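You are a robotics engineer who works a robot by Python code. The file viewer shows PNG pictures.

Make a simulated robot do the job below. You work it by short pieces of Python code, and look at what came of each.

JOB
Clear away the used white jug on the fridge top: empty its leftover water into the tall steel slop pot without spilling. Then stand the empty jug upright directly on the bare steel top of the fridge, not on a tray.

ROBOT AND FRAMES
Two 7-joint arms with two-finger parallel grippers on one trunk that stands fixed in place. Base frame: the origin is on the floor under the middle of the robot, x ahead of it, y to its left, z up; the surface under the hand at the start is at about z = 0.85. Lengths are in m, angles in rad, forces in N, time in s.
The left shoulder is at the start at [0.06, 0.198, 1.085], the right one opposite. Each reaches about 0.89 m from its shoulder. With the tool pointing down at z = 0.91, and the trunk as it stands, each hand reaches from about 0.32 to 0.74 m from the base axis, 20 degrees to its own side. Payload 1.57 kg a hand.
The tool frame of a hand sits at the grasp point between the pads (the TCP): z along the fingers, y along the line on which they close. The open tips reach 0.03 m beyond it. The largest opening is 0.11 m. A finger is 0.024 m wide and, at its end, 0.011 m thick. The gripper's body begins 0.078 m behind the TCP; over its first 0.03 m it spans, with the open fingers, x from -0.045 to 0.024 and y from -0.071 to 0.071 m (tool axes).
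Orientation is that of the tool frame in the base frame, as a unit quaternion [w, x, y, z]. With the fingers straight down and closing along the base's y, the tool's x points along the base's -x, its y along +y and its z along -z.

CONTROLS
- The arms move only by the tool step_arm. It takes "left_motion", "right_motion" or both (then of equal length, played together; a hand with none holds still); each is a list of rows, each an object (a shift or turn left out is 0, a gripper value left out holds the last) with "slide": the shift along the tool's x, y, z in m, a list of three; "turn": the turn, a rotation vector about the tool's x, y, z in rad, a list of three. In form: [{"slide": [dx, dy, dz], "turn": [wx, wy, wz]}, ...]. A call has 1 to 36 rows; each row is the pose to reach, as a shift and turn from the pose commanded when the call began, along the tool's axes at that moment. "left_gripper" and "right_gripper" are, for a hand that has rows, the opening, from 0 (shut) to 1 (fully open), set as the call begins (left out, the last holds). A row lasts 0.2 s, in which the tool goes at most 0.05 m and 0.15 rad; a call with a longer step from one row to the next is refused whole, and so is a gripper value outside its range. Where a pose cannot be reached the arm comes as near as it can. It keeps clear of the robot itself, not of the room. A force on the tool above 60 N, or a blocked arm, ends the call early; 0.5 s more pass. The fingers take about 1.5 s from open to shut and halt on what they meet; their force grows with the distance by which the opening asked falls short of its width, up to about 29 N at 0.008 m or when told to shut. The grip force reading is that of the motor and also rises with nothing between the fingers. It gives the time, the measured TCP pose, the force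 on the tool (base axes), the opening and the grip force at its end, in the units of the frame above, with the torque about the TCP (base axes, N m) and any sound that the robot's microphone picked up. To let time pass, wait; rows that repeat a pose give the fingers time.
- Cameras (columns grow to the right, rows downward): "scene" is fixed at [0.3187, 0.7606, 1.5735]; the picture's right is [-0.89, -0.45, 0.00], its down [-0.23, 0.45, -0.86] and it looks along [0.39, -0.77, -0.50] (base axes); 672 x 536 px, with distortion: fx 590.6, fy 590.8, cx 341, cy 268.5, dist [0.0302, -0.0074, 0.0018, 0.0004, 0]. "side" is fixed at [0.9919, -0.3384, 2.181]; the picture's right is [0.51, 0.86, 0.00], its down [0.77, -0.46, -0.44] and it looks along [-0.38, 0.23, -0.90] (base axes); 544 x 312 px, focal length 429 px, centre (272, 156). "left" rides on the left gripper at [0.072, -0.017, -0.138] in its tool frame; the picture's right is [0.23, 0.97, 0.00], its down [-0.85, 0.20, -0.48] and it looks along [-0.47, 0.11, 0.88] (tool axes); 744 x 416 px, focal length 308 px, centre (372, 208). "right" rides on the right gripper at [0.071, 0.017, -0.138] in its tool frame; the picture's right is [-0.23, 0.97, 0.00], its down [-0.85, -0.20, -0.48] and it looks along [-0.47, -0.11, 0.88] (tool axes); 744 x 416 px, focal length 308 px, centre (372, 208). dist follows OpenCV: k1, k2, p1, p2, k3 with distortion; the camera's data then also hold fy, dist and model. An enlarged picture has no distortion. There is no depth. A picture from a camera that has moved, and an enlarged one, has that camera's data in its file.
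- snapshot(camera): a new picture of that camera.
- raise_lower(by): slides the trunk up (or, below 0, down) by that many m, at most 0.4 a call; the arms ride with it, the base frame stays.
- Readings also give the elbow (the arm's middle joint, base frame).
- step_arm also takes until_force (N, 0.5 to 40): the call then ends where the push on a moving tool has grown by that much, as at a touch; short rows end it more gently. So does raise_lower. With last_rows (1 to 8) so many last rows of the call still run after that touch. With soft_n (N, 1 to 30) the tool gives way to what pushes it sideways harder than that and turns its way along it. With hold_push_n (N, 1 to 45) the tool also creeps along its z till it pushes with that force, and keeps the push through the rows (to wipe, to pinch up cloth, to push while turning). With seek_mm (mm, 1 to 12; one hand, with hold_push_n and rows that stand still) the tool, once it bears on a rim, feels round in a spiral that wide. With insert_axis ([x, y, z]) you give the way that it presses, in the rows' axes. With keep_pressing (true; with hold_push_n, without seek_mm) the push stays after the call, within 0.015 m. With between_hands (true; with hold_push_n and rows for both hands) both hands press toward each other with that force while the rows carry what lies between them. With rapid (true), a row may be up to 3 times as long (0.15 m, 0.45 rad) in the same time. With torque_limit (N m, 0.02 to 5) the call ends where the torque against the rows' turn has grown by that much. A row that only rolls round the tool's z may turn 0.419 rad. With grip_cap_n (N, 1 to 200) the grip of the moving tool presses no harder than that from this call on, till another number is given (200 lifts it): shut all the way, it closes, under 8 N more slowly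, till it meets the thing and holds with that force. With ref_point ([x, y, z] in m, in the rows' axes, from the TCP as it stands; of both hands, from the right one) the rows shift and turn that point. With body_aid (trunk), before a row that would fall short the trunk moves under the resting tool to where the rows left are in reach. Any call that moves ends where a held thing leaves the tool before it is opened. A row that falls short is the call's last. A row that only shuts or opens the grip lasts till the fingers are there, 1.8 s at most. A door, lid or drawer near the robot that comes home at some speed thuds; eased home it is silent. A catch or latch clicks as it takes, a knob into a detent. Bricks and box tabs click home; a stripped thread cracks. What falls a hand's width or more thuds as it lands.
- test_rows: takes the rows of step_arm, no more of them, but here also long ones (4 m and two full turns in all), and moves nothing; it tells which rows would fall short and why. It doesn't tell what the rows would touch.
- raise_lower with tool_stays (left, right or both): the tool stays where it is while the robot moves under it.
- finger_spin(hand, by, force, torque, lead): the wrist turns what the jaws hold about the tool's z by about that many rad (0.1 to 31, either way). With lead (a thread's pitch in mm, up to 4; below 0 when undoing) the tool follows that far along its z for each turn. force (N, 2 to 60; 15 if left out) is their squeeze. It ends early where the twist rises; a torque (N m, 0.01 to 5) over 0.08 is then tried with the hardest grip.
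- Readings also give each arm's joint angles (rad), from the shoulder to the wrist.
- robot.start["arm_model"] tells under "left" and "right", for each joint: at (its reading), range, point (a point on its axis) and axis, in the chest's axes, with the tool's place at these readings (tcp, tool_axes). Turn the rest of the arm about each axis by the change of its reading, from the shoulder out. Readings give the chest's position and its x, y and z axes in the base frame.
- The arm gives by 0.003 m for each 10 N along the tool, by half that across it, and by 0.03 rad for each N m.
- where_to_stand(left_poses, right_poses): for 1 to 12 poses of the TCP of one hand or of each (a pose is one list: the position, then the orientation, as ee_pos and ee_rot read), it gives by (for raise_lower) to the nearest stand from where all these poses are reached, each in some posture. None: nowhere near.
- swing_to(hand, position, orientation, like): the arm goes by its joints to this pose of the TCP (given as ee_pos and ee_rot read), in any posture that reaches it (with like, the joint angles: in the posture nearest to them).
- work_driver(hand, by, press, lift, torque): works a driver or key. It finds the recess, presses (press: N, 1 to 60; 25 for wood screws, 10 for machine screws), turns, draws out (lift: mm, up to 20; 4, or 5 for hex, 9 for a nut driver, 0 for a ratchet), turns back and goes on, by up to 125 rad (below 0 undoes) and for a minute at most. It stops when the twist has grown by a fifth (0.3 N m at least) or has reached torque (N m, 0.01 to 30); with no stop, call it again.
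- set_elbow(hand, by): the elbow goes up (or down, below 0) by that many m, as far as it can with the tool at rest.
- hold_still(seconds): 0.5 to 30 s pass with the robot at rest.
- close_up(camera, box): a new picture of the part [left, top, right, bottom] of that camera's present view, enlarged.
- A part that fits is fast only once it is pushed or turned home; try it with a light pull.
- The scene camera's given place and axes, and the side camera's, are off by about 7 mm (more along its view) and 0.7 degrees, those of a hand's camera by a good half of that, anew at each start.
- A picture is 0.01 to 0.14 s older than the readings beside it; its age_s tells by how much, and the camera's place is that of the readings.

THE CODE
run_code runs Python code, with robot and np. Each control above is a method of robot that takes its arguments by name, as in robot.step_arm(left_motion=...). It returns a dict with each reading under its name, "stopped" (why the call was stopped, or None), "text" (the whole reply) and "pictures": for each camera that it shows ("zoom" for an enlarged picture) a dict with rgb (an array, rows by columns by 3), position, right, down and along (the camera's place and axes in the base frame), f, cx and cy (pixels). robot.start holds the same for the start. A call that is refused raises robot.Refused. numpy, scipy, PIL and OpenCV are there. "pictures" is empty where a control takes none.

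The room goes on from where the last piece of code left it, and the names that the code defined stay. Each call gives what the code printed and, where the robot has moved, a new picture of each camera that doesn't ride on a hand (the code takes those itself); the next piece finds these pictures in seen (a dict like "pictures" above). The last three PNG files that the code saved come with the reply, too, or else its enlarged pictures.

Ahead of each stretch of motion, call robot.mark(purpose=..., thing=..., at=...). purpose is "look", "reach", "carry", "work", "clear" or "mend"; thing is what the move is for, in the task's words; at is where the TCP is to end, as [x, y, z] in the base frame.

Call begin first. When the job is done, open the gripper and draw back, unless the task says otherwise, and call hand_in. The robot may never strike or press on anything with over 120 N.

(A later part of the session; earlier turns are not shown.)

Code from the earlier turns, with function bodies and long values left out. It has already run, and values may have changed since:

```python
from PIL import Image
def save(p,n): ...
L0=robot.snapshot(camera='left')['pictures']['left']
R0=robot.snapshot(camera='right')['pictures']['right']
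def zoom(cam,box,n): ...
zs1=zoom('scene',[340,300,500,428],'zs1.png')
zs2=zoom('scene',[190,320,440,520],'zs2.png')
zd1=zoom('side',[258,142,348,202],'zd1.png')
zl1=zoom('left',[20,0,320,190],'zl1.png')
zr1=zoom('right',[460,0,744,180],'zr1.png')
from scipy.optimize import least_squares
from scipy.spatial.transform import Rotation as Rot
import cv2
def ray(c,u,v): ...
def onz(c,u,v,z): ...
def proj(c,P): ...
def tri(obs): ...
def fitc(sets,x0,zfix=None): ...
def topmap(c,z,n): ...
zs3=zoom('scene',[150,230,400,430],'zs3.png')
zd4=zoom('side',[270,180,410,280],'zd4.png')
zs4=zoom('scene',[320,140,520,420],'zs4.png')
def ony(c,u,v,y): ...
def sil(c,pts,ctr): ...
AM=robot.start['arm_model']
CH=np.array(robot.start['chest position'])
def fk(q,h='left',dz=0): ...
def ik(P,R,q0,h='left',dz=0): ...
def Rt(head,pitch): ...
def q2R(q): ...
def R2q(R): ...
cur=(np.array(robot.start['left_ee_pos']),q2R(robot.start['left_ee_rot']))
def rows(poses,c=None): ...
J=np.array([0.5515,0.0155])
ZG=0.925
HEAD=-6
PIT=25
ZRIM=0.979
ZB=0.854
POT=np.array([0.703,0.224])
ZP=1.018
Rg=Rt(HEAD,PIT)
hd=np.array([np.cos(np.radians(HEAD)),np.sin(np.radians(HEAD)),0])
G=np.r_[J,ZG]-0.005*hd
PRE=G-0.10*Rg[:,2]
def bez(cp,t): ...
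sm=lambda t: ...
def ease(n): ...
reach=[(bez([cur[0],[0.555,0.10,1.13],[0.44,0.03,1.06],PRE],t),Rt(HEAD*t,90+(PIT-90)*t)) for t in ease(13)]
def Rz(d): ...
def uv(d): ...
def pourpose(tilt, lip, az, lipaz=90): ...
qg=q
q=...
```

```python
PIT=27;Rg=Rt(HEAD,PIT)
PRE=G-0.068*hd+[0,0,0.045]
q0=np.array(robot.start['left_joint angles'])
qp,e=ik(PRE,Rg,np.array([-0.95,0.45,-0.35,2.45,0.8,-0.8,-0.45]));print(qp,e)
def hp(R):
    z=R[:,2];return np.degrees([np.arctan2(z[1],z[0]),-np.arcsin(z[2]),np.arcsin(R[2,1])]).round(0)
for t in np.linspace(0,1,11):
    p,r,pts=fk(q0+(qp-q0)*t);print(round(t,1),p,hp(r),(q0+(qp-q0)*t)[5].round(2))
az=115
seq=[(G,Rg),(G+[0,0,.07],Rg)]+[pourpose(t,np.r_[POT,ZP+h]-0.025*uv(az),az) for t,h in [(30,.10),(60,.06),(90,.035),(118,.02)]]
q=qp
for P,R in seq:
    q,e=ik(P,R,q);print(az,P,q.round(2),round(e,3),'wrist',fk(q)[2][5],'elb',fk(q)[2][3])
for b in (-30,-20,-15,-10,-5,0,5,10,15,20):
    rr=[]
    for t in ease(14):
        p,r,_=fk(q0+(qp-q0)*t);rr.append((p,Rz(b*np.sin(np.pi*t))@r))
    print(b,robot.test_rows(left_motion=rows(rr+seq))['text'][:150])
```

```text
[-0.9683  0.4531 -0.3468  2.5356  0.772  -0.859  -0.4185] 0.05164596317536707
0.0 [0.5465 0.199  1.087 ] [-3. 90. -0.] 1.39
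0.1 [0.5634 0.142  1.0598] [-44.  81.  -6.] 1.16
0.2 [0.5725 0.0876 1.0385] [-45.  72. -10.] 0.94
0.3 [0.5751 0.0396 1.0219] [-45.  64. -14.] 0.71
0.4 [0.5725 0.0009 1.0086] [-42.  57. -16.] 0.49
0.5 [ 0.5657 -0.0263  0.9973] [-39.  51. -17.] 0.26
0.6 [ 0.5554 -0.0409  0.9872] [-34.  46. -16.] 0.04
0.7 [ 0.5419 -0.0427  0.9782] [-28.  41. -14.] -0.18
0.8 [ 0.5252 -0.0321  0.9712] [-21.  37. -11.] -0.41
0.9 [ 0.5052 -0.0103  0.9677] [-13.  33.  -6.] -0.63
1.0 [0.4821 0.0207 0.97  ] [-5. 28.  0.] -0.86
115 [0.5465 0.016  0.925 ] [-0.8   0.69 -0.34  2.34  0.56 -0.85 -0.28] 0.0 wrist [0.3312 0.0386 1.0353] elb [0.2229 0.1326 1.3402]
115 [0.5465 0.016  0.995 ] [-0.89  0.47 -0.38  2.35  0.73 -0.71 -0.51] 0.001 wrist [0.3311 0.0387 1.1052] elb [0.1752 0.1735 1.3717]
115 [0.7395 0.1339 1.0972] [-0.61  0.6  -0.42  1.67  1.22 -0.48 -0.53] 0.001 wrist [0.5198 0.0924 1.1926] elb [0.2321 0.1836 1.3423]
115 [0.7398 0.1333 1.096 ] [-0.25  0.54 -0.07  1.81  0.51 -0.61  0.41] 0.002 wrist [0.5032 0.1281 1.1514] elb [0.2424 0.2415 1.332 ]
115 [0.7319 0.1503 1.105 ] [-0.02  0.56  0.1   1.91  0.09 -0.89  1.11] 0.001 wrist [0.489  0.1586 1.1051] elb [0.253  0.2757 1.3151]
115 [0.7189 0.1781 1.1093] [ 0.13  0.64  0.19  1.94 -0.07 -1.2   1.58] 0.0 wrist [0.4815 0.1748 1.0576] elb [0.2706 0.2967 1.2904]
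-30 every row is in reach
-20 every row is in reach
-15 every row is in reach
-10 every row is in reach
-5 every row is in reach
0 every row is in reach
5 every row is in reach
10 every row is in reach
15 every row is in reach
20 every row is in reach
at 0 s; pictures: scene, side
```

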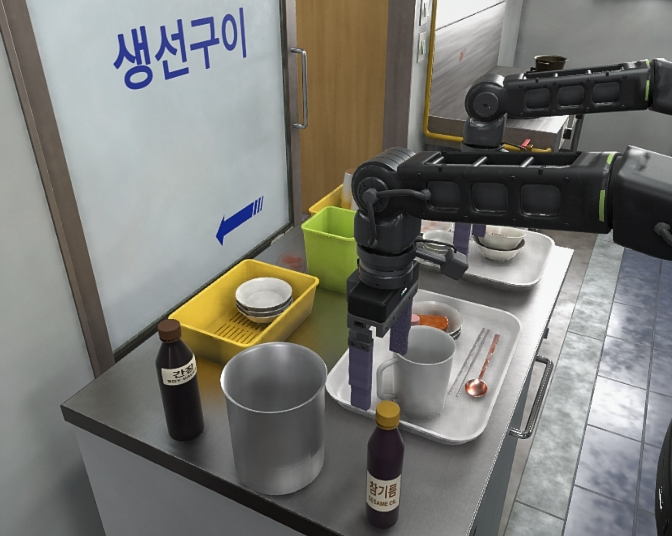

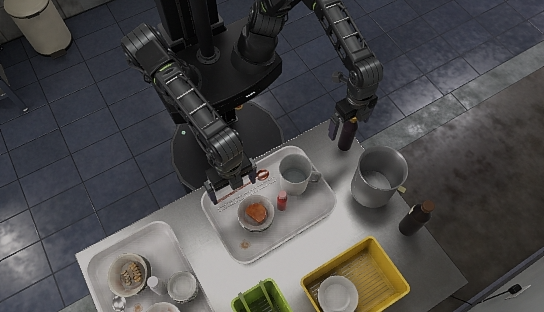

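```python
def box(x,y,z,s=0.006):
    g=[np.linspace(a,b,max(2,int(np.ceil((b-a)/s))+1)) for a,b in (x,y,z)]
    return np.array(np.meshgrid(*g)).reshape(3,-1).T
def handpts(w=0.11):
    h=w/2;P=[box((-.012,.012),(h,h+.011),(0,.03)),box((-.012,.012),(-h-.011,-h),(0,.03)),
      box((-.014,.014),(h,h+.016),(-.078,0)),box((-.014,.014),(-h-.016,-h),(-.078,0)),
      box((-.045,.024),(-.071,.071),(-.108,-.078),.01),box((-.04,.03),(-.065,.065),(-.14,-.108),.012),
      box((-.042,.042),(-.042,.042),(-.29,-.14),.015),box((.05,.10),(-.045,.01),(-.175,-.13),.012)]
    return np.vstack(P)
def cyl(P,c,r,z0,z1):
    rr=r if np.isscalar(r) else np.interp(P[:,2],*r)
    a=np.linalg.norm(P[:,:2]-c,axis=1)-rr;b=np.maximum(P[:,2]-z1,z0-P[:,2])
    return (np.hypot(np.maximum(a,0),np.maximum(b,0))+np.minimum(np.maximum(a,b),0)).min()
def rbox(P,x,y,z,rad=0):
    c=np.array([np.mean(x),np.mean(y)]);h=np.array([x[1]-x[0],y[1]-y[0]])/2-rad
    d=np.abs(P[:,:2]-c)-h;a=np.linalg.norm(np.maximum(d,0),axis=1)+np.minimum(d.max(1),0)-rad;b=np.maximum(P[:,2]-z[1],z[0]-P[:,2])
    return (np.hypot(np.maximum(a,0),np.maximum(b,0))+np.minimum(np.maximum(a,b),0)).min()
JR=([.854,.965,.979],[.0445,.050,.052]);HAZ=50
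def handle_line():
    k=np.array([[.048,.958],[.078,.951],[.078,.889],[.045,.878]])
    l=np.vstack([np.linspace(a,b,10) for a,b in zip(k[:-1],k[1:])])
    return np.c_[J+l[:,:1]*uv(HAZ)[:2],l[:,1]]
def jugpts():
    P=[np.r_[J,z]+np.interp(z,*JR)*uv(a) for z in np.linspace(ZB,ZRIM,14) for a in range(0,360,10)]
    return np.vstack([P]+[handle_line()+0.006*d for d in np.vstack([np.eye(3),-np.eye(3)])])
def clear(P,jug=True):
    d={'red':cyl(P,[.5995,-.060],.016,.85,.967),'ses':cyl(P,[.517,.246],([.85,.99,1.03,1.06],[.025,.025,.015,.015]),.85,1.053),'pot':cyl(P,POT,([.85,1.005,1.018],[.070,.072,.076]),.85,ZP),
    'soy':cyl(P,[.872,.24],([.85,.99,1.03,1.06],[.03,.03,.016,.016]),.85,1.058),'bowl':cyl(P,[.595,-.16],.06,.85,.91),'tray':rbox(P,(.428,.72),(-.30,.102),(.85,.872),.055),
    'bask':rbox(P,(.838,1.03),(-.16,.098),(.85,.93),.015),'rh':rbox(P,(.44,.60),(-.27,-.125),(1.05,1.38))}
    if jug:
        d['jug']=cyl(P,J,JR,ZB,ZRIM);d['hdl']=np.linalg.norm(P[:,None]-handle_line()[None],axis=2).min()-.006
    return {k:round(float(v),3) for k,v in d.items() if v<0.035}
HP=handpts()
G=np.r_[J,ZG]-0.007*hd
PRE=G-0.058*hd+[0,0,0.03]
def mkreach(b,n=15):
    out=[]
    for t in ease(n):
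        s=min(1,t/0.92)
        out.append((bez([cur[0],[0.565,0.10,1.11],[0.485,0.01,1.07],PRE],t),Rt(HEAD*t-b*np.sin(np.pi*s),90+(PIT-90)*(1-(1-t)**1.4))))
    return out
for b in (0,8,15,20,25,30,35):
    print(b,robot.test_rows(left_motion=rows(mkreach(b)+seq))['text'][:150])
q=q0
for P,R in mkreach(25)+[(PRE+(G-PRE)*t,Rg) for t in (.33,.66,1)]:
    q,e=ik(P,R,q);print(P,hp(R),q.round(2),round(e,3),clear(HP@R.T+P))
```

```text
0 left hand would fall short: row 20, 21 (row 20: joint 5, 7 at its end (1 is at the shoulder); short by 0.007 m and 0.209 rad; another posture of the a
8 left hand would fall short: row 20, 21 (row 20: joint 5, 7 at its end (1 is at the shoulder); short by 0.007 m and 0.209 rad; another posture of the a
15 every row is in reach
20 every row is in reach
25 every row is in reach
30 every row is in reach
35 every row is in reach
[0.5504 0.1876 1.0872] [-4. 87. -0.] [-0.55  0.43 -0.49  1.42 -0.16  1.32  0.07] 0.0 {'ses': 0.012}
[0.551  0.1726 1.0898] [-8. 82.  0.] [-0.58  0.38 -0.47  1.5  -0.19  1.22  0.04] 0.0 {'ses': 0.022}
[0.5502 0.1551 1.0916] [-13.  77.   0.] [-0.62  0.31 -0.45  1.59 -0.22  1.11  0.01] 0.0 {}
[0.5474 0.1359 1.0917] [-18.  71.   0.] [-0.64  0.25 -0.43  1.7  -0.24  0.98 -0.03] 0.0 {}
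[0.5425 0.1159 1.0897] [-23.  66.   0.] [-0.66  0.18 -0.41  1.82 -0.25  0.84 -0.06] 0.0 {}
[0.5358 0.0962 1.085 ] [-26.  60.   0.] [-0.68  0.12 -0.39  1.94 -0.27  0.68 -0.07] 0.0 {}
[0.5276 0.0776 1.0774] [-28.  54.   0.] [-0.7   0.07 -0.38  2.06 -0.32  0.51 -0.02] 0.0 {}
[0.5188 0.0609 1.0668] [-27.  48.   0.] [-0.73  0.04 -0.39  2.19 -0.49  0.34  0.17] 0.001 {}
[0.51   0.0469 1.0534] [-25.  43.  -0.] [-0.82  0.04 -0.43  2.3  -1.07  0.21  0.81] 0.005 {}
[0.5021 0.0359 1.0377] [-21.  38.   0.] [-0.76  0.07 -0.33  2.4  -1.97  0.27  1.8 ] 0.006 {'jug': 0.033}
[0.4957 0.0281 1.0204] [-16.  35.  -0.] [-0.74  0.14 -0.25  2.47 -2.29  0.46  2.24] 0.001 {'jug': 0.019}
[0.4911 0.0235 1.0023] [-11.  32.   0.] [-0.76  0.25 -0.2   2.51 -2.34  0.66  2.44] 0.0 {'jug': 0.012}
[0.4882 0.0214 0.9845] [-6. 29.  0.] [-0.78  0.36 -0.17  2.52 -2.32  0.82  2.56] 0.0 {'jug': 0.01}
[0.487  0.0213 0.9683] [-6. 28. -0.] [-0.76  0.44 -0.17  2.53 -2.39  0.9   2.66] 0.0 {'jug': 0.013}
[0.4869 0.0223 0.955 ] [-6. 27.  0.] [-0.74  0.49 -0.16  2.53 -2.45  0.95  2.72] 0.0 {'jug': 0.015}
[0.5059 0.0203 0.9451] [-6. 27.  0.] [-0.71  0.55 -0.18  2.47 -2.49  0.94  2.74] 0.0 {'jug': 0.008}
[0.5249 0.0183 0.9352] [-6. 27.  0.] [-0.68  0.61 -0.18  2.41 -2.53  0.92  2.76] 0.0 {'red': 0.034, 'jug': 0.006, 'hdl': 0.03}
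[0.5445 0.0162 0.925 ] [-6. 27.  0.] [-0.65  0.66 -0.19  2.34 -2.57  0.9   2.77] 0.0 {'red': 0.015, 'tray': 0.029, 'jug': 0.006, 'hdl': 0.013}
at 0 s; pictures: scene, side
```

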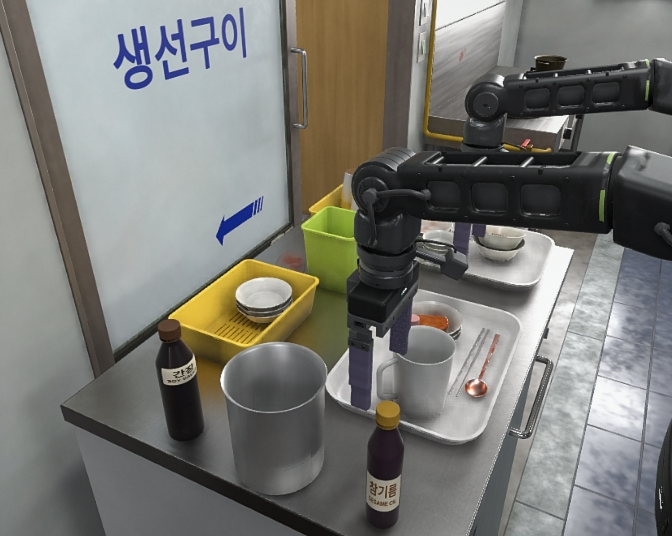

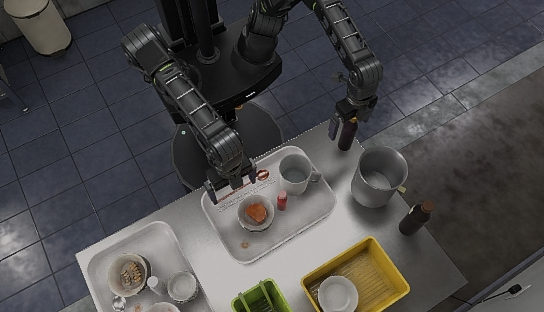

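```python
PRE=G-0.061*hd+[0,0,0.028]
def mkreach(b,n=16):
    out=[]
    for t in ease(n):
        s=min(1,t/0.95)
        out.append((bez([cur[0],[0.575,0.11,1.13],[0.475,0.005,1.08],PRE],t),Rt(HEAD*t-b*np.sin(np.pi*s),90+(PIT-90)*(1-(1-t)**1.5))))
    return out
for b in (15,20,25,30,35,40):
    print(b,robot.test_rows(left_motion=rows(mkreach(b)+seq))['text'][:150])
q=q0;pp=cur
for P,R in mkreach(28):
    q,e=ik(P,R,q);print(P,hp(R),q.round(2),round(Rot.from_matrix(R@pp[1].T).magnitude(),3),clear(HP@R.T+P));pp=(P,R)
```

```text
15 every row is in reach
20 every row is in reach
25 every row is in reach
30 left hand would fall short: row 10, 14 (row 10: the arm can't take that pose from this posture; short by 0.006 m and 0.017 rad; another posture of the
35 left hand would fall short: row 14 (row 14: the arm would meet the robot's body; short by 0.018 m and 0.105 rad; another posture of the arm reaches th
40 every row is in reach
[0.5513 0.1895 1.0891] [-4. 87. -0.] [-0.55  0.43 -0.49  1.41 -0.16  1.32  0.06] 0.087 {'ses': 0.014}
[0.5529 0.1766 1.094 ] [-8. 82.  0.] [-0.58  0.38 -0.47  1.48 -0.18  1.24  0.03] 0.11 {'ses': 0.025}
[0.5531 0.1613 1.098 ] [-13.  77.   0.] [-0.6   0.32 -0.45  1.56 -0.21  1.14 -0.01] 0.125 {}
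[0.5512 0.1441 1.1006] [-19.  72.   0.] [-0.63  0.25 -0.43  1.66 -0.23  1.02 -0.06] 0.133 {}
[0.5469 0.1257 1.1008] [-24.  66.   0.] [-0.64  0.18 -0.41  1.77 -0.23  0.89 -0.11] 0.131 {}
[0.5405 0.1068 1.0982] [-28.  60.   0.] [-0.65  0.12 -0.39  1.88 -0.23  0.74 -0.15] 0.122 {}
[0.5322 0.0882 1.0925] [-30.  55.   0.] [-0.66  0.07 -0.37  2.   -0.23  0.59 -0.17] 0.108 {}
[0.5228 0.0709 1.0834] [-31.  49.   0.] [-0.68  0.03 -0.37  2.12 -0.27  0.42 -0.12] 0.095 {}
[0.5132 0.0555 1.0713] [-30.  44.   0.] [-0.69  0.01 -0.36  2.24 -0.47  0.25  0.11] 0.089 {}
[0.504  0.0426 1.0563] [-27.  40.   0.] [-0.73  0.01 -0.35  2.35 -1.34  0.15  1.04] 0.091 {}
[0.4961 0.0327 1.0392] [-23.  36.   0.] [-0.67  0.05 -0.24  2.45 -2.24  0.28  2.04] 0.097 {'jug': 0.035}
[0.49   0.0259 1.0207] [-18.  33.   0.] [-0.66  0.13 -0.18  2.51 -2.43  0.48  2.34] 0.1 {'jug': 0.019}
[0.4859 0.022  1.0017] [-13.  30.  -0.] [-0.69  0.23 -0.14  2.54 -2.42  0.67  2.47] 0.097 {'jug': 0.011}
[0.4838 0.0207 0.9834] [-9. 29.  0.] [-0.71  0.35 -0.12  2.54 -2.38  0.82  2.57] 0.088 {'jug': 0.009}
[0.4833 0.0212 0.9667] [-6. 27.  0.] [-0.72  0.44 -0.11  2.54 -2.39  0.93  2.65] 0.053 {'jug': 0.015}
[0.4839 0.0226 0.953 ] [-6. 27.  0.] [-0.7   0.49 -0.12  2.54 -2.44  0.97  2.71] 0.009 {'jug': 0.016}
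at 0 s; pictures: scene, side
```

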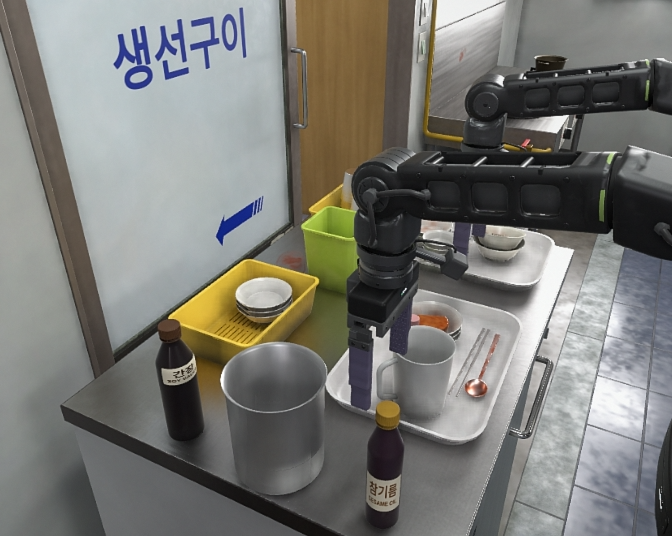

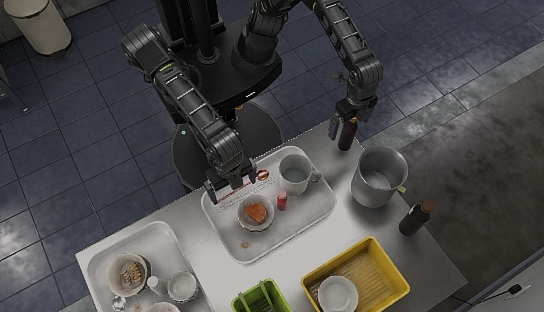

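```python
PRE=G-0.059*hd+[0,0,0.028]
def mkreach(b,n=18):
    out=[]
    for t in ease(n):
        s=min(1,t/0.84)
        out.append((bez([cur[0],[0.575,0.11,1.125],[0.482,0.008,1.09],PRE],t),Rt(HEAD*s-b*np.sin(np.pi*s)**1.3,90+(PIT-90)*(1-(1-s)**1.4))))
    return out
for b in (10,13,16,19,22,25,28,31,35):
    print(b,robot.test_rows(left_motion=rows(mkreach(b)+seq))['text'][:150])
q=q0;pp=cur
for P,R in mkreach(22):
    q,e=ik(P,R,q);print(P,hp(R),q.round(2),round(Rot.from_matrix(R@pp[1].T).magnitude(),3),clear(HP@R.T+P));pp=(P,R)
```

```text
10 left hand would fall short: row 23, 24 (row 23: joint 5, 7 at its end (1 is at the shoulder); short by 0.007 m and 0.209 rad; another posture of the a
13 every row is in reach
16 every row is in reach
19 every row is in reach
22 every row is in reach
25 left hand would fall short: row 23, 24 (row 23: joint 5, 7 at its end (1 is at the shoulder); short by 0.007 m and 0.209 rad; another posture of the a
28 left hand would fall short: row 23, 24 (row 23: joint 5, 7 at its end (1 is at the shoulder); short by 0.007 m and 0.209 rad; another posture of the a
31 left hand would fall short: row 11 (row 11: the arm can't take that pose from this posture; short by 0.016 m and 0.105 rad; another posture of the arm
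35 left hand would fall short: row 11 (row 11: the arm can't take that pose from this posture; short by 0.015 m and 0.105 rad; another posture of the arm
[0.5511 0.1907 1.0882] [-2. 87. -0.] [-0.55  0.43 -0.49  1.41 -0.16  1.32  0.09] 0.065 {'ses': 0.011}
[0.5528 0.1798 1.0921] [-5. 83. -0.] [-0.58  0.38 -0.48  1.48 -0.19  1.24  0.09] 0.088 {'ses': 0.02}
[0.5535 0.1668 1.0958] [-8. 78.  0.] [-0.62  0.33 -0.47  1.56 -0.22  1.14  0.07] 0.107 {'ses': 0.03}
[0.5528 0.1522 1.0987] [-13.  73.  -0.] [-0.64  0.26 -0.45  1.65 -0.25  1.03  0.05] 0.119 {}
[0.5505 0.1364 1.1002] [-17.  67.   0.] [-0.66  0.2  -0.43  1.75 -0.27  0.9   0.02] 0.124 {}
[0.5463 0.12   1.0999] [-21.  61.   0.] [-0.68  0.13 -0.42  1.86 -0.29  0.77 -0.01] 0.121 {}
[0.5406 0.1034 1.0975] [-24.  56.   0.] [-0.69  0.08 -0.41  1.97 -0.32  0.62 -0.  ] 0.111 {}
[0.5336 0.0872 1.0927] [-25.  50.  -0.] [-0.71  0.03 -0.4   2.08 -0.4   0.47  0.07] 0.099 {}
[0.5257 0.072  1.0853] [-24.  45.  -0.] [-0.73  0.   -0.38  2.2  -0.63  0.32  0.33] 0.093 {}
[0.5175 0.0583 1.0754] [-22.  40.  -0.] [-0.75 -0.01 -0.36  2.3  -1.24  0.24  1.  ] 0.095 {}
[0.5096 0.0465 1.063 ] [-18.  36.   0.] [-0.76  0.02 -0.31  2.39 -1.92  0.32  1.77] 0.1 {}
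[0.5023 0.0369 1.0486] [-14.  32.   0.] [-0.77  0.09 -0.26  2.46 -2.18  0.49  2.15] 0.099 {}
[0.4962 0.0297 1.0325] [-9. 29.  0.] [-0.8   0.18 -0.22  2.5  -2.26  0.66  2.35] 0.089 {'jug': 0.03}
[0.4915 0.0248 1.0155] [-6. 27. -0.] [-0.81  0.27 -0.2   2.52 -2.28  0.79  2.48] 0.063 {'jug': 0.018}
[0.4883 0.022  0.9981] [-6. 27.  0.] [-0.8   0.34 -0.19  2.53 -2.32  0.84  2.56] 0.008 {'jug': 0.015}
[0.4865 0.0211 0.9813] [-6. 27.  0.] [-0.79  0.4  -0.18  2.53 -2.37  0.88  2.63] 0.0 {'jug': 0.011}
[0.4858 0.0214 0.9659] [-6. 27.  0.] [-0.77  0.45 -0.18  2.53 -2.41  0.92  2.69] 0.0 {'jug': 0.014}
[0.4859 0.0224 0.953 ] [-6. 27.  0.] [-0.76  0.5  -0.18  2.53 -2.45  0.95  2.74] 0.0 {'jug': 0.015}
at 0 s; pictures: scene, side
```

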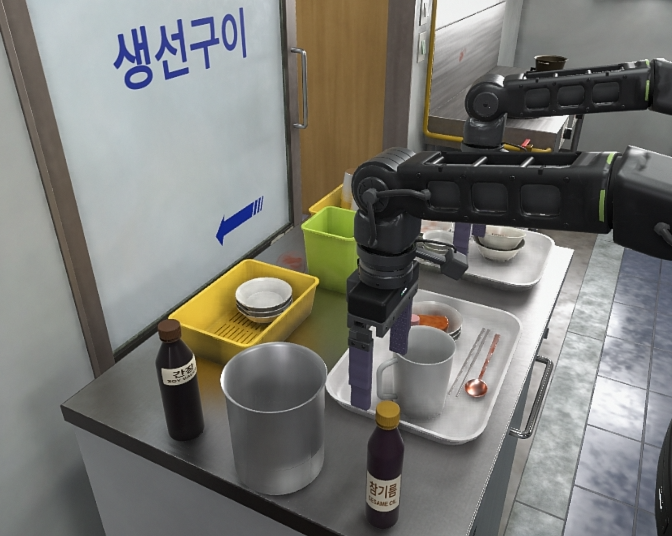

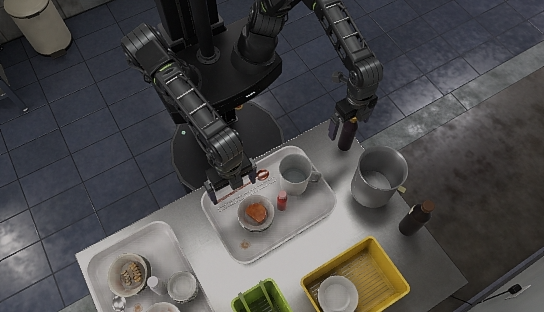

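```python
def go(poses,**k):
    global cur,last
    last=robot.step_arm(left_motion=rows(poses),**k)
    print(last['text'])
    if last['stopped'] is None: cur=(np.array(poses[-1][0]),poses[-1][1])
    else: cur=(np.array(last['left_ee_pos']),q2R(last['left_ee_rot']))
    print('err',np.array(last['left_ee_pos'])-poses[-1][0],Rot.from_matrix(q2R(last['left_ee_rot'])@poses[-1][1].T).as_rotvec())
    return last
path=mkreach(17.5)
t_=robot.test_rows(left_motion=rows(path+seq))['text'];print(t_)
if t_.startswith('every'):
    robot.mark(purpose='reach',thing='white jug',at=G.tolist())
    go(path,left_gripper=1.0)
    L1=robot.snapshot(camera='left')['pictures']['left'];save(L1,'L1.png')
    zs5=zoom('scene',[320,270,560,462],'zs5.png');zd5=zoom('side',[235,120,355,215],'zd5.png')
```

```text
left hand would fall short: row 23, 24 (row 23: joint 5, 7 at its end (1 is at the shoulder); short by 0.007 m and 0.209 rad; another posture of the arm reaches the last pose; with body_aid the robot looks for a place from which the rows are in reach)
at 0 s; pictures: scene, side
```

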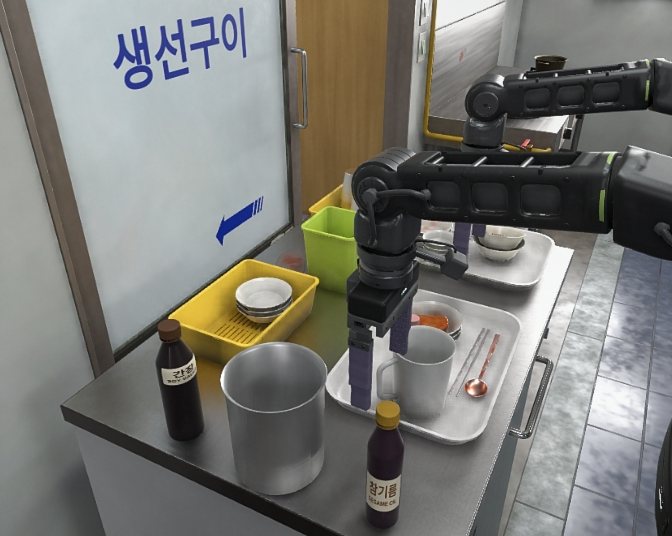

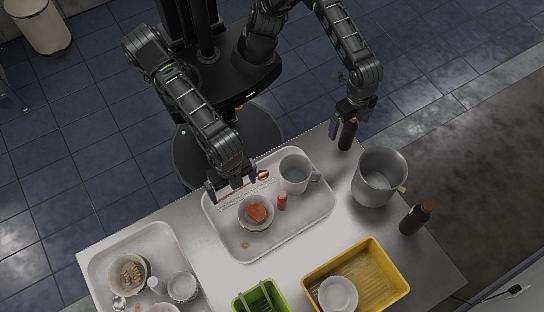

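```python
def mk(b,n,send,pw,bp=1.0,c2=(0.482,0.008,1.09)):
    out=[]
    for t in ease(n):
        s=min(1,t/send)
        out.append((bez([cur[0],[0.575,0.11,1.125],c2,PRE],t),Rt(HEAD*s-b*max(0,np.sin(np.pi*s))**bp,90+(PIT-90)*(1-(1-s)**pw))))
    return out
def code_(p):
    t=robot.test_rows(left_motion=rows(p+seq))['text']
    return '.' if t.startswith('every') else ('W' if 'joint 5, 7' in t else 'x')
import time
t0=time.time()
for fam in [(18,.84,1.4,1.3),(14,.9,1.2,1.0),(13,.92,1.0,1.0),(16,.9,1.0,1.0),(14,1.0,1.4,1.0)]:
    print(fam,''.join(code_(mk(b,*fam)) for b in range(8,36,2)),time.time()-t0)
```

```text
(18, 0.84, 1.4, 1.3) WWW.....WWWxxx 15.023151874542236
(14, 0.9, 1.2, 1.0) WWWWW..WWxxx.x 28.078434705734253
(13, 0.92, 1.0, 1.0) W.....W.....W. 39.81831192970276
(16, 0.9, 1.0, 1.0) .W..WWWWWWWWxx 53.35801386833191
(14, 1.0, 1.4, 1.0) .............. 60.767882347106934
at 0 s; pictures: scene, side
```

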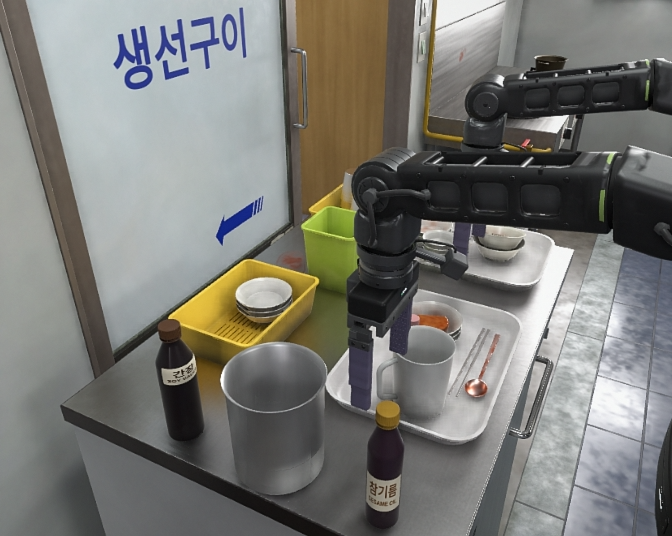

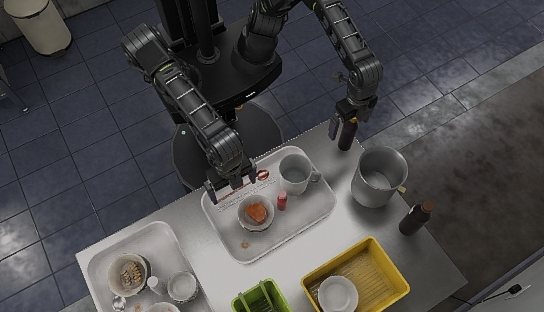

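```python
path=mk(16,14,1.0,1.4,1.0);pp=cur
for P,R in path:
    print(P,hp(R),round(Rot.from_matrix(R@pp[1].T).magnitude(),3),clear(HP@R.T+P));pp=(P,R)
print(''.join(code_(mk(b,14,1.0,1.4,1.0)) for b in (14.5,15,15.5,16,16.5,17,17.5)))
```

```text
[0.5516 0.1878 1.0893] [-2. 86.  0.] 0.078 {'ses': 0.013}
[0.5534 0.1726 1.0943] [-5. 81.  0.] 0.1 {'ses': 0.023}
[0.553  0.1544 1.0983] [-9. 76.  0.] 0.115 {}
[0.55   0.1341 1.1003] [-12.  70.  -0.] 0.123 {}
[0.5441 0.1128 1.0992] [-16.  63.   0.] 0.123 {}
[0.5357 0.0917 1.0943] [-18.  57.   0.] 0.118 {}
[0.5257 0.072  1.0853] [-19.  51.   0.] 0.109 {}
[0.5152 0.0547 1.0721] [-19.  45.   0.] 0.1 {}
[0.5053 0.0407 1.055 ] [-18.  40.   0.] 0.092 {}
[0.497  0.0306 1.0349] [-16.  36.  -0.] 0.085 {'jug': 0.033}
[0.491  0.0243 1.013 ] [-13.  32.   0.] 0.077 {'jug': 0.015}
[0.4874 0.0214 0.9908] [-10.  29.  -0.] 0.065 {'jug': 0.009}
[0.4859 0.0212 0.9701] [-8. 28. -0.] 0.052 {'jug': 0.011}
[0.4859 0.0224 0.953 ] [-6. 27.  0.] 0.036 {'jug': 0.015}
.......
at 0 s; pictures: scene, side
```

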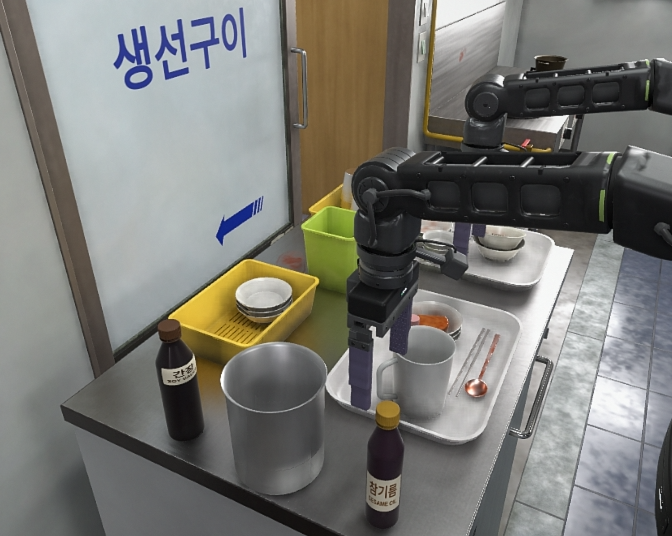

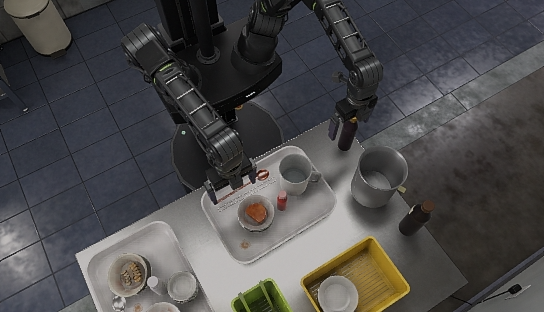

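```python
robot.mark(purpose='reach',thing='white jug',at=G.tolist())
go(path[:11],left_gripper=1.0)
L1=robot.snapshot(camera='left')['pictures']['left'];save(L1,'L1.png')
zs5=zoom('scene',[320,270,560,462],'zs5.png');zd5=zoom('side',[235,120,355,215],'zd5.png')
```

```text
time: 3.4
left_ee_pos: [0.4905, 0.0237, 1.0146]
left_ee_rot: [0.479, 0.099, 0.87, -0.055]
left_wrist_force: [0.4, -0.1, 0.2]
left_ft_torque: [0.0, 0.01, 0.03]
left_grip_width: 0.11
left_gripper_force: 0.0
left_joint angles: [-0.892, 0.183, -0.346, 2.513, -2.318, 0.576, 2.381]
left_elbow: [0.1262, 0.2417, 1.3886]
right_ee_pos: [0.5496, -0.1972, 1.086]
right_ee_rot: [-0.001, -0.001, 1.0, 0.0]
right_wrist_force: [-0.2, 0.1, -0.2]
right_ft_torque: [0.0, -0.01, 0.02]
right_grip_width: 0.11
right_gripper_force: 0.0
right_joint angles: [-0.391, 0.438, -0.307, 1.363, -0.222, 1.403, 0.15]
right_elbow: [0.2132, -0.2396, 1.3507]
left joints allow a turn about the tool's z of: [6.109, -0.698]
trunk travel left (down, up): [-0.533, 0.057]
chest position: [0.0015, -0.0007, 1.0853]
chest axes: [[1.0, 0.0, -0.0015], [0.0, 1.0, 0.0002], [0.0015, -0.0002, 1.0]]
err [-0.0005 -0.0006  0.0016] [ 0.      0.0039 -0.0005]
zs5.png {'f': 1660.7, 'cx': 58.9, 'cy': -3.9} (538, 672, 3)
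zd5.png {'f': 1407.6, 'cx': 196.5, 'cy': 118.2} (312, 544, 3)
at 3 s; pictures: scene, side, L1.png, zs5.png, zd5.png
```

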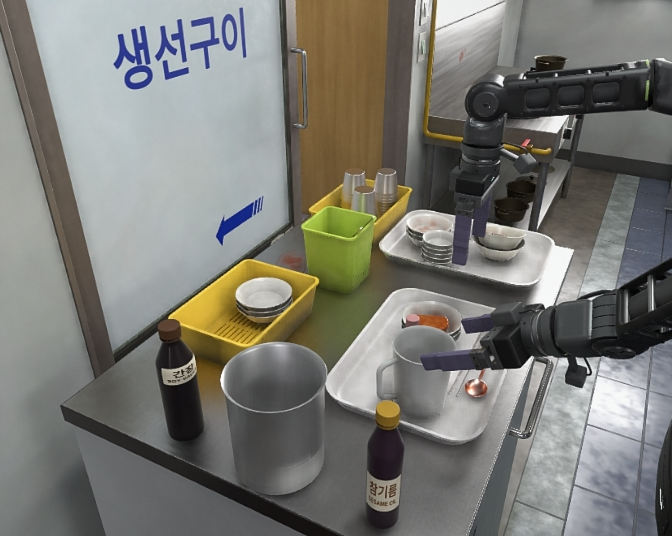

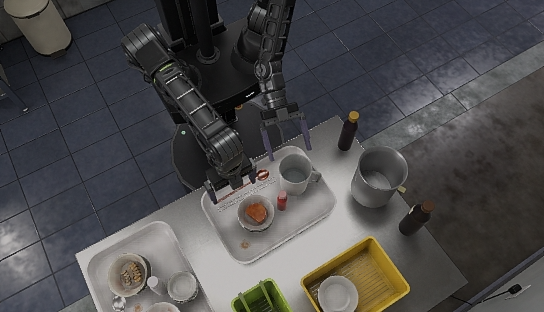

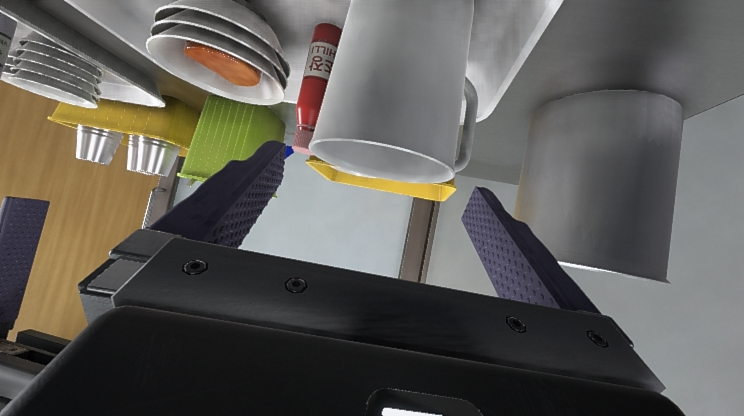

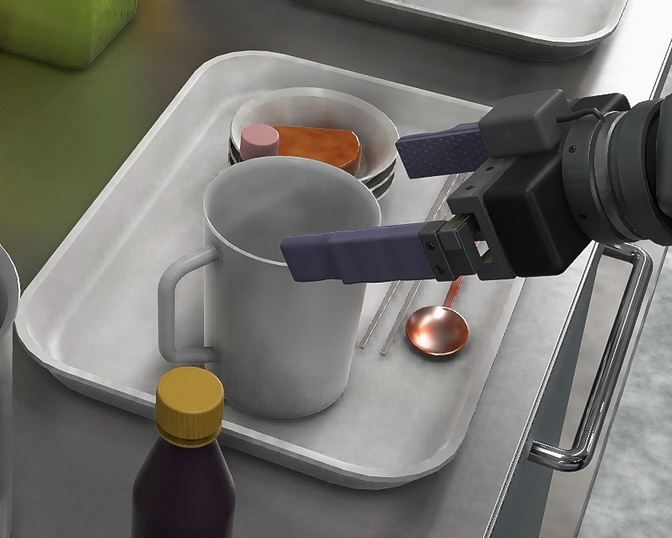

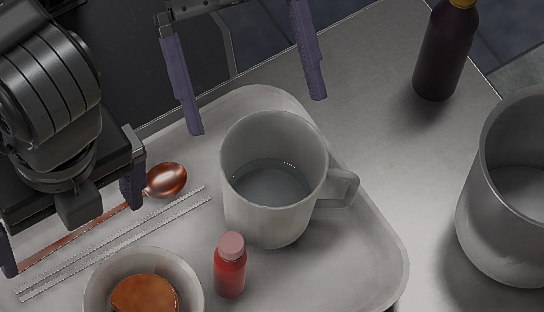

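```python
def overlay(c,n,sets,s=2):
    im=cv2.resize(c['rgb'],None,fx=s,fy=s,interpolation=cv2.INTER_CUBIC)
    for P,col in sets:
        for u,v in proj(c,P):
            if abs(u)<3000 and abs(v)<3000: cv2.circle(im,(int(round(u*s)),int(round(v*s))),1,col,-1)
    Image.fromarray(im).save(n)
def circ(c,z,r,st=5): return np.array([np.r_[c,z]+r*uv(a) for a in range(0,360,st)])
def tips(w=0.11):
    P,R=np.array(last['left_ee_pos']),q2R(last['left_ee_rot']);h=w/2
    T=np.array([[x,s*y,z] for x in(-.012,.012) for y in (h,h+.011) for s in(1,-1) for z in np.linspace(0,.03,7)])
    return T@R.T+P
sets=[(circ(J,ZRIM,.052),(255,0,0)),(circ(J,ZB,.0445),(255,0,0)),(handle_line(),(255,0,0)),(tips(),(0,255,0)),(circ(POT,ZP,.076),(0,255,255)),(circ(POT,.85,.07),(0,255,255)),(circ([.5995,-.06],.966,.012,20),(0,0,255))]
overlay(L1,'o1.png',sets);overlay(zs5,'o2.png',sets);overlay(zd5,'o3.png',sets)
qn=np.array(last['left_joint angles'])
for lam,az in [(-60,-90),(-60,-110),(-75,-90),(-50,-80)]:
    sq=path[11:]+[(G,Rg),(G+[0,0,.09],Rg),(np.array([.66,.15,1.12]),Rt(10,PIT))]+[pourpose(t,np.r_[POT,ZP+h]-0.025*uv(az),az,lam) for t,h in [(30,.13),(60,.07),(75,.05),(90,.035),(105,.025),(120,.02)]]
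    q=qn
    for P,R in sq[3:]:
        q,e=ik(P,R,q);print(lam,az,P,hp(R),q.round(2),round(e,3),clear(HP@R.T+P,False))
    print(robot.test_rows(left_motion=rows(sq))['text'])
```

```text
-60 -90 [0.5445 0.0162 0.925 ] [-6. 27.  0.] [-0.71  0.67 -0.25  2.34 -2.57  0.89  2.8 ] 0.001 {'red': 0.015, 'tray': 0.029}
-60 -90 [0.5445 0.0162 1.015 ] [-6. 27.  0.] [-0.81  0.39 -0.28  2.35 -2.33  0.71  2.49] 0.001 {'red': 0.035}
-60 -90 [0.66 0.15 1.12] [10. 27.  0.] [-0.67  0.31 -0.39  1.94 -1.81  0.54  1.86] 0.002 {}
-60 -90 [0.6969 0.3241 1.129 ] [-12.  38.  26.] [-0.36  0.37 -0.71  1.52 -2.44 -0.53  1.52] 0.001 {}
-60 -90 [0.6969 0.3235 1.1091] [12. 38. 49.] [-0.81  0.55 -1.14  1.65 -2.68 -0.26  1.55] 0.001 {'pot': 0.023}
-60 -90 [0.6969 0.3155 1.1076] [23. 33. 57.] [-0.97  0.74 -1.33  1.71 -2.72 -0.16  1.58] 0.0 {'pot': 0.018}
-60 -90 [0.6969 0.303  1.1085] [30. 26. 60.] [-1.07  0.99 -1.46  1.75 -2.73 -0.09  1.61] 0.0 {'pot': 0.019}
-60 -90 [0.6969 0.2868 1.1106] [36. 18. 57.] [-1.12  1.27 -1.56  1.77 -2.72 -0.06  1.65] 0.0 {'pot': 0.024}
-60 -90 [0.6969 0.268  1.1131] [39.  9. 49.] [-1.15  1.57 -1.66  1.78 -2.7  -0.06  1.7 ] 0.0 {'pot': 0.027}
every row is in reach
-60 -110 [0.5445 0.0162 0.925 ] [-6. 27.  0.] [-0.71  0.67 -0.25  2.34 -2.57  0.89  2.8 ] 0.001 {'red': 0.015, 'tray': 0.029}
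-60 -110 [0.5445 0.0162 1.015 ] [-6. 27.  0.] [-0.81  0.39 -0.28  2.35 -2.33  0.71  2.49] 0.001 {'red': 0.035}
-60 -110 [0.66 0.15 1.12] [10. 27.  0.] [-0.67  0.31 -0.39  1.94 -1.81  0.54  1.86] 0.002 {}
-60 -110 [0.7315 0.3201 1.129 ] [-32.  38.  26.] [-0.03  0.59 -0.52  1.09 -2.3  -0.96  1.25] 0.002 {}
-60 -110 [0.7313 0.3196 1.1091] [-8. 38. 49.] [-0.25  0.46 -0.57  1.44 -2.53 -0.44  1.01] 0.001 {'pot': 0.023}
-60 -110 [0.7286 0.3121 1.1076] [ 3. 33. 57.] [-0.42  0.44 -0.67  1.59 -2.65 -0.17  0.96] 0.0 {'pot': 0.018}
-60 -110 [0.7243 0.3003 1.1085] [10. 26. 60.] [-0.63  0.48 -0.84  1.72 -2.68  0.08  0.88] 0.001 {'pot': 0.019}
-60 -110 [0.7188 0.2851 1.1106] [16. 18. 57.] [-0.78  0.56 -0.95  1.83 -2.66  0.34  0.77] 0.0 {'pot': 0.024}
-60 -110 [0.7124 0.2674 1.1131] [19.  9. 49.] [-0.88  0.67 -1.01  1.91 -2.64  0.58  0.69] 0.0 {'pot': 0.027}
every row is in reach
-75 -90 [0.5445 0.0162 0.925 ] [-6. 27.  0.] [-0.71  0.67 -0.25  2.34 -2.57  0.89  2.8 ] 0.001 {'red': 0.015, 'tray': 0.029}
-75 -90 [0.5445 0.0162 1.015 ] [-6. 27.  0.] [-0.81  0.39 -0.28  2.35 -2.33  0.71  2.49] 0.001 {'red': 0.035}
-75 -90 [0.66 0.15 1.12] [10. 27.  0.] [-0.67  0.31 -0.39  1.94 -1.81  0.54  1.86] 0.002 {}
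-75 -90 [0.6962 0.3226 1.1281] [ 2. 31. 29.] [ 0.36  0.25  0.28  1.73 -1.08  0.18  0.09] 0.011 {}
-75 -90 [0.6962 0.3227 1.1076] [18. 25. 57.] [ 0.31  0.31  0.34  1.83 -2.04  0.52  0.61] 0.002 {'pot': 0.02}
-75 -90 [0.6962 0.3151 1.106 ] [24. 20. 69.] [ 0.24  0.36  0.32  1.87 -2.2   0.73  0.56] 0.0 {'pot': 0.018}
-75 -90 [0.6962 0.303  1.1068] [28. 13. 75.] [ 0.17  0.43  0.29  1.89 -2.32  0.93  0.47] 0.0 {'ses': 0.033, 'pot': 0.018}
-75 -90 [0.6962 0.2872 1.109 ] [30.  6. 69.] [ 0.09  0.5   0.24  1.91 -2.42  1.12  0.35] 0.0 {'ses': 0.025, 'pot': 0.017}
-75 -90 [0.6962 0.2689 1.1116] [31. -2. 57.] [ 0.02  0.58  0.18  1.91 -2.52  1.28  0.22] 0.0 {'ses': 0.022, 'pot': 0.007}
every row is in reach
-50 -80 [0.5445 0.0162 0.925 ] [-6. 27.  0.] [-0.71  0.67 -0.25  2.34 -2.57  0.89  2.8 ] 0.001 {'red': 0.015, 'tray': 0.029}
-50 -80 [0.5445 0.0162 1.015 ] [-6. 27.  0.] [-0.81  0.39 -0.28  2.35 -2.33  0.71  2.49] 0.001 {'red': 0.035}
-50 -80 [0.66 0.15 1.12] [10. 27.  0.] [-0.67  0.31 -0.39  1.94 -1.81  0.54  1.86] 0.002 {}
-50 -80 [0.6802 0.3225 1.1295] [-12.  43.  23.] [-0.46  0.36 -0.82  1.51 -2.57 -0.61  1.69] 0.001 {}
-50 -80 [0.6804 0.3216 1.1099] [19. 46. 42.] [-0.88  0.64 -1.26  1.56 -2.83 -0.5   1.81] 0.001 {'pot': 0.027}
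-50 -80 [0.6818 0.3135 1.1086] [33. 42. 48.] [-0.99  0.88 -1.42  1.57 -2.83 -0.49  1.82] 0.0 {'pot': 0.021}
-50 -80 [0.684  0.3009 1.1095] [44. 35. 50.] [-1.04  1.13 -1.54  1.56 -2.83 -0.5   1.83] 0.0 {'pot': 0.022}
-50 -80 [0.6869 0.2847 1.1116] [51. 26. 48.] [-1.07  1.38 -1.65  1.53 -2.83 -0.53  1.84] 0.0 {'pot': 0.028}
-50 -80 [0.6902 0.2659 1.1139] [55. 16. 42.] [-1.07  1.63 -1.75  1.5  -2.83 -0.58  1.84] 0.0 {}
every row is in reach
at 3 s; pictures: scene, side, o1.png, o2.png, o3.png
```

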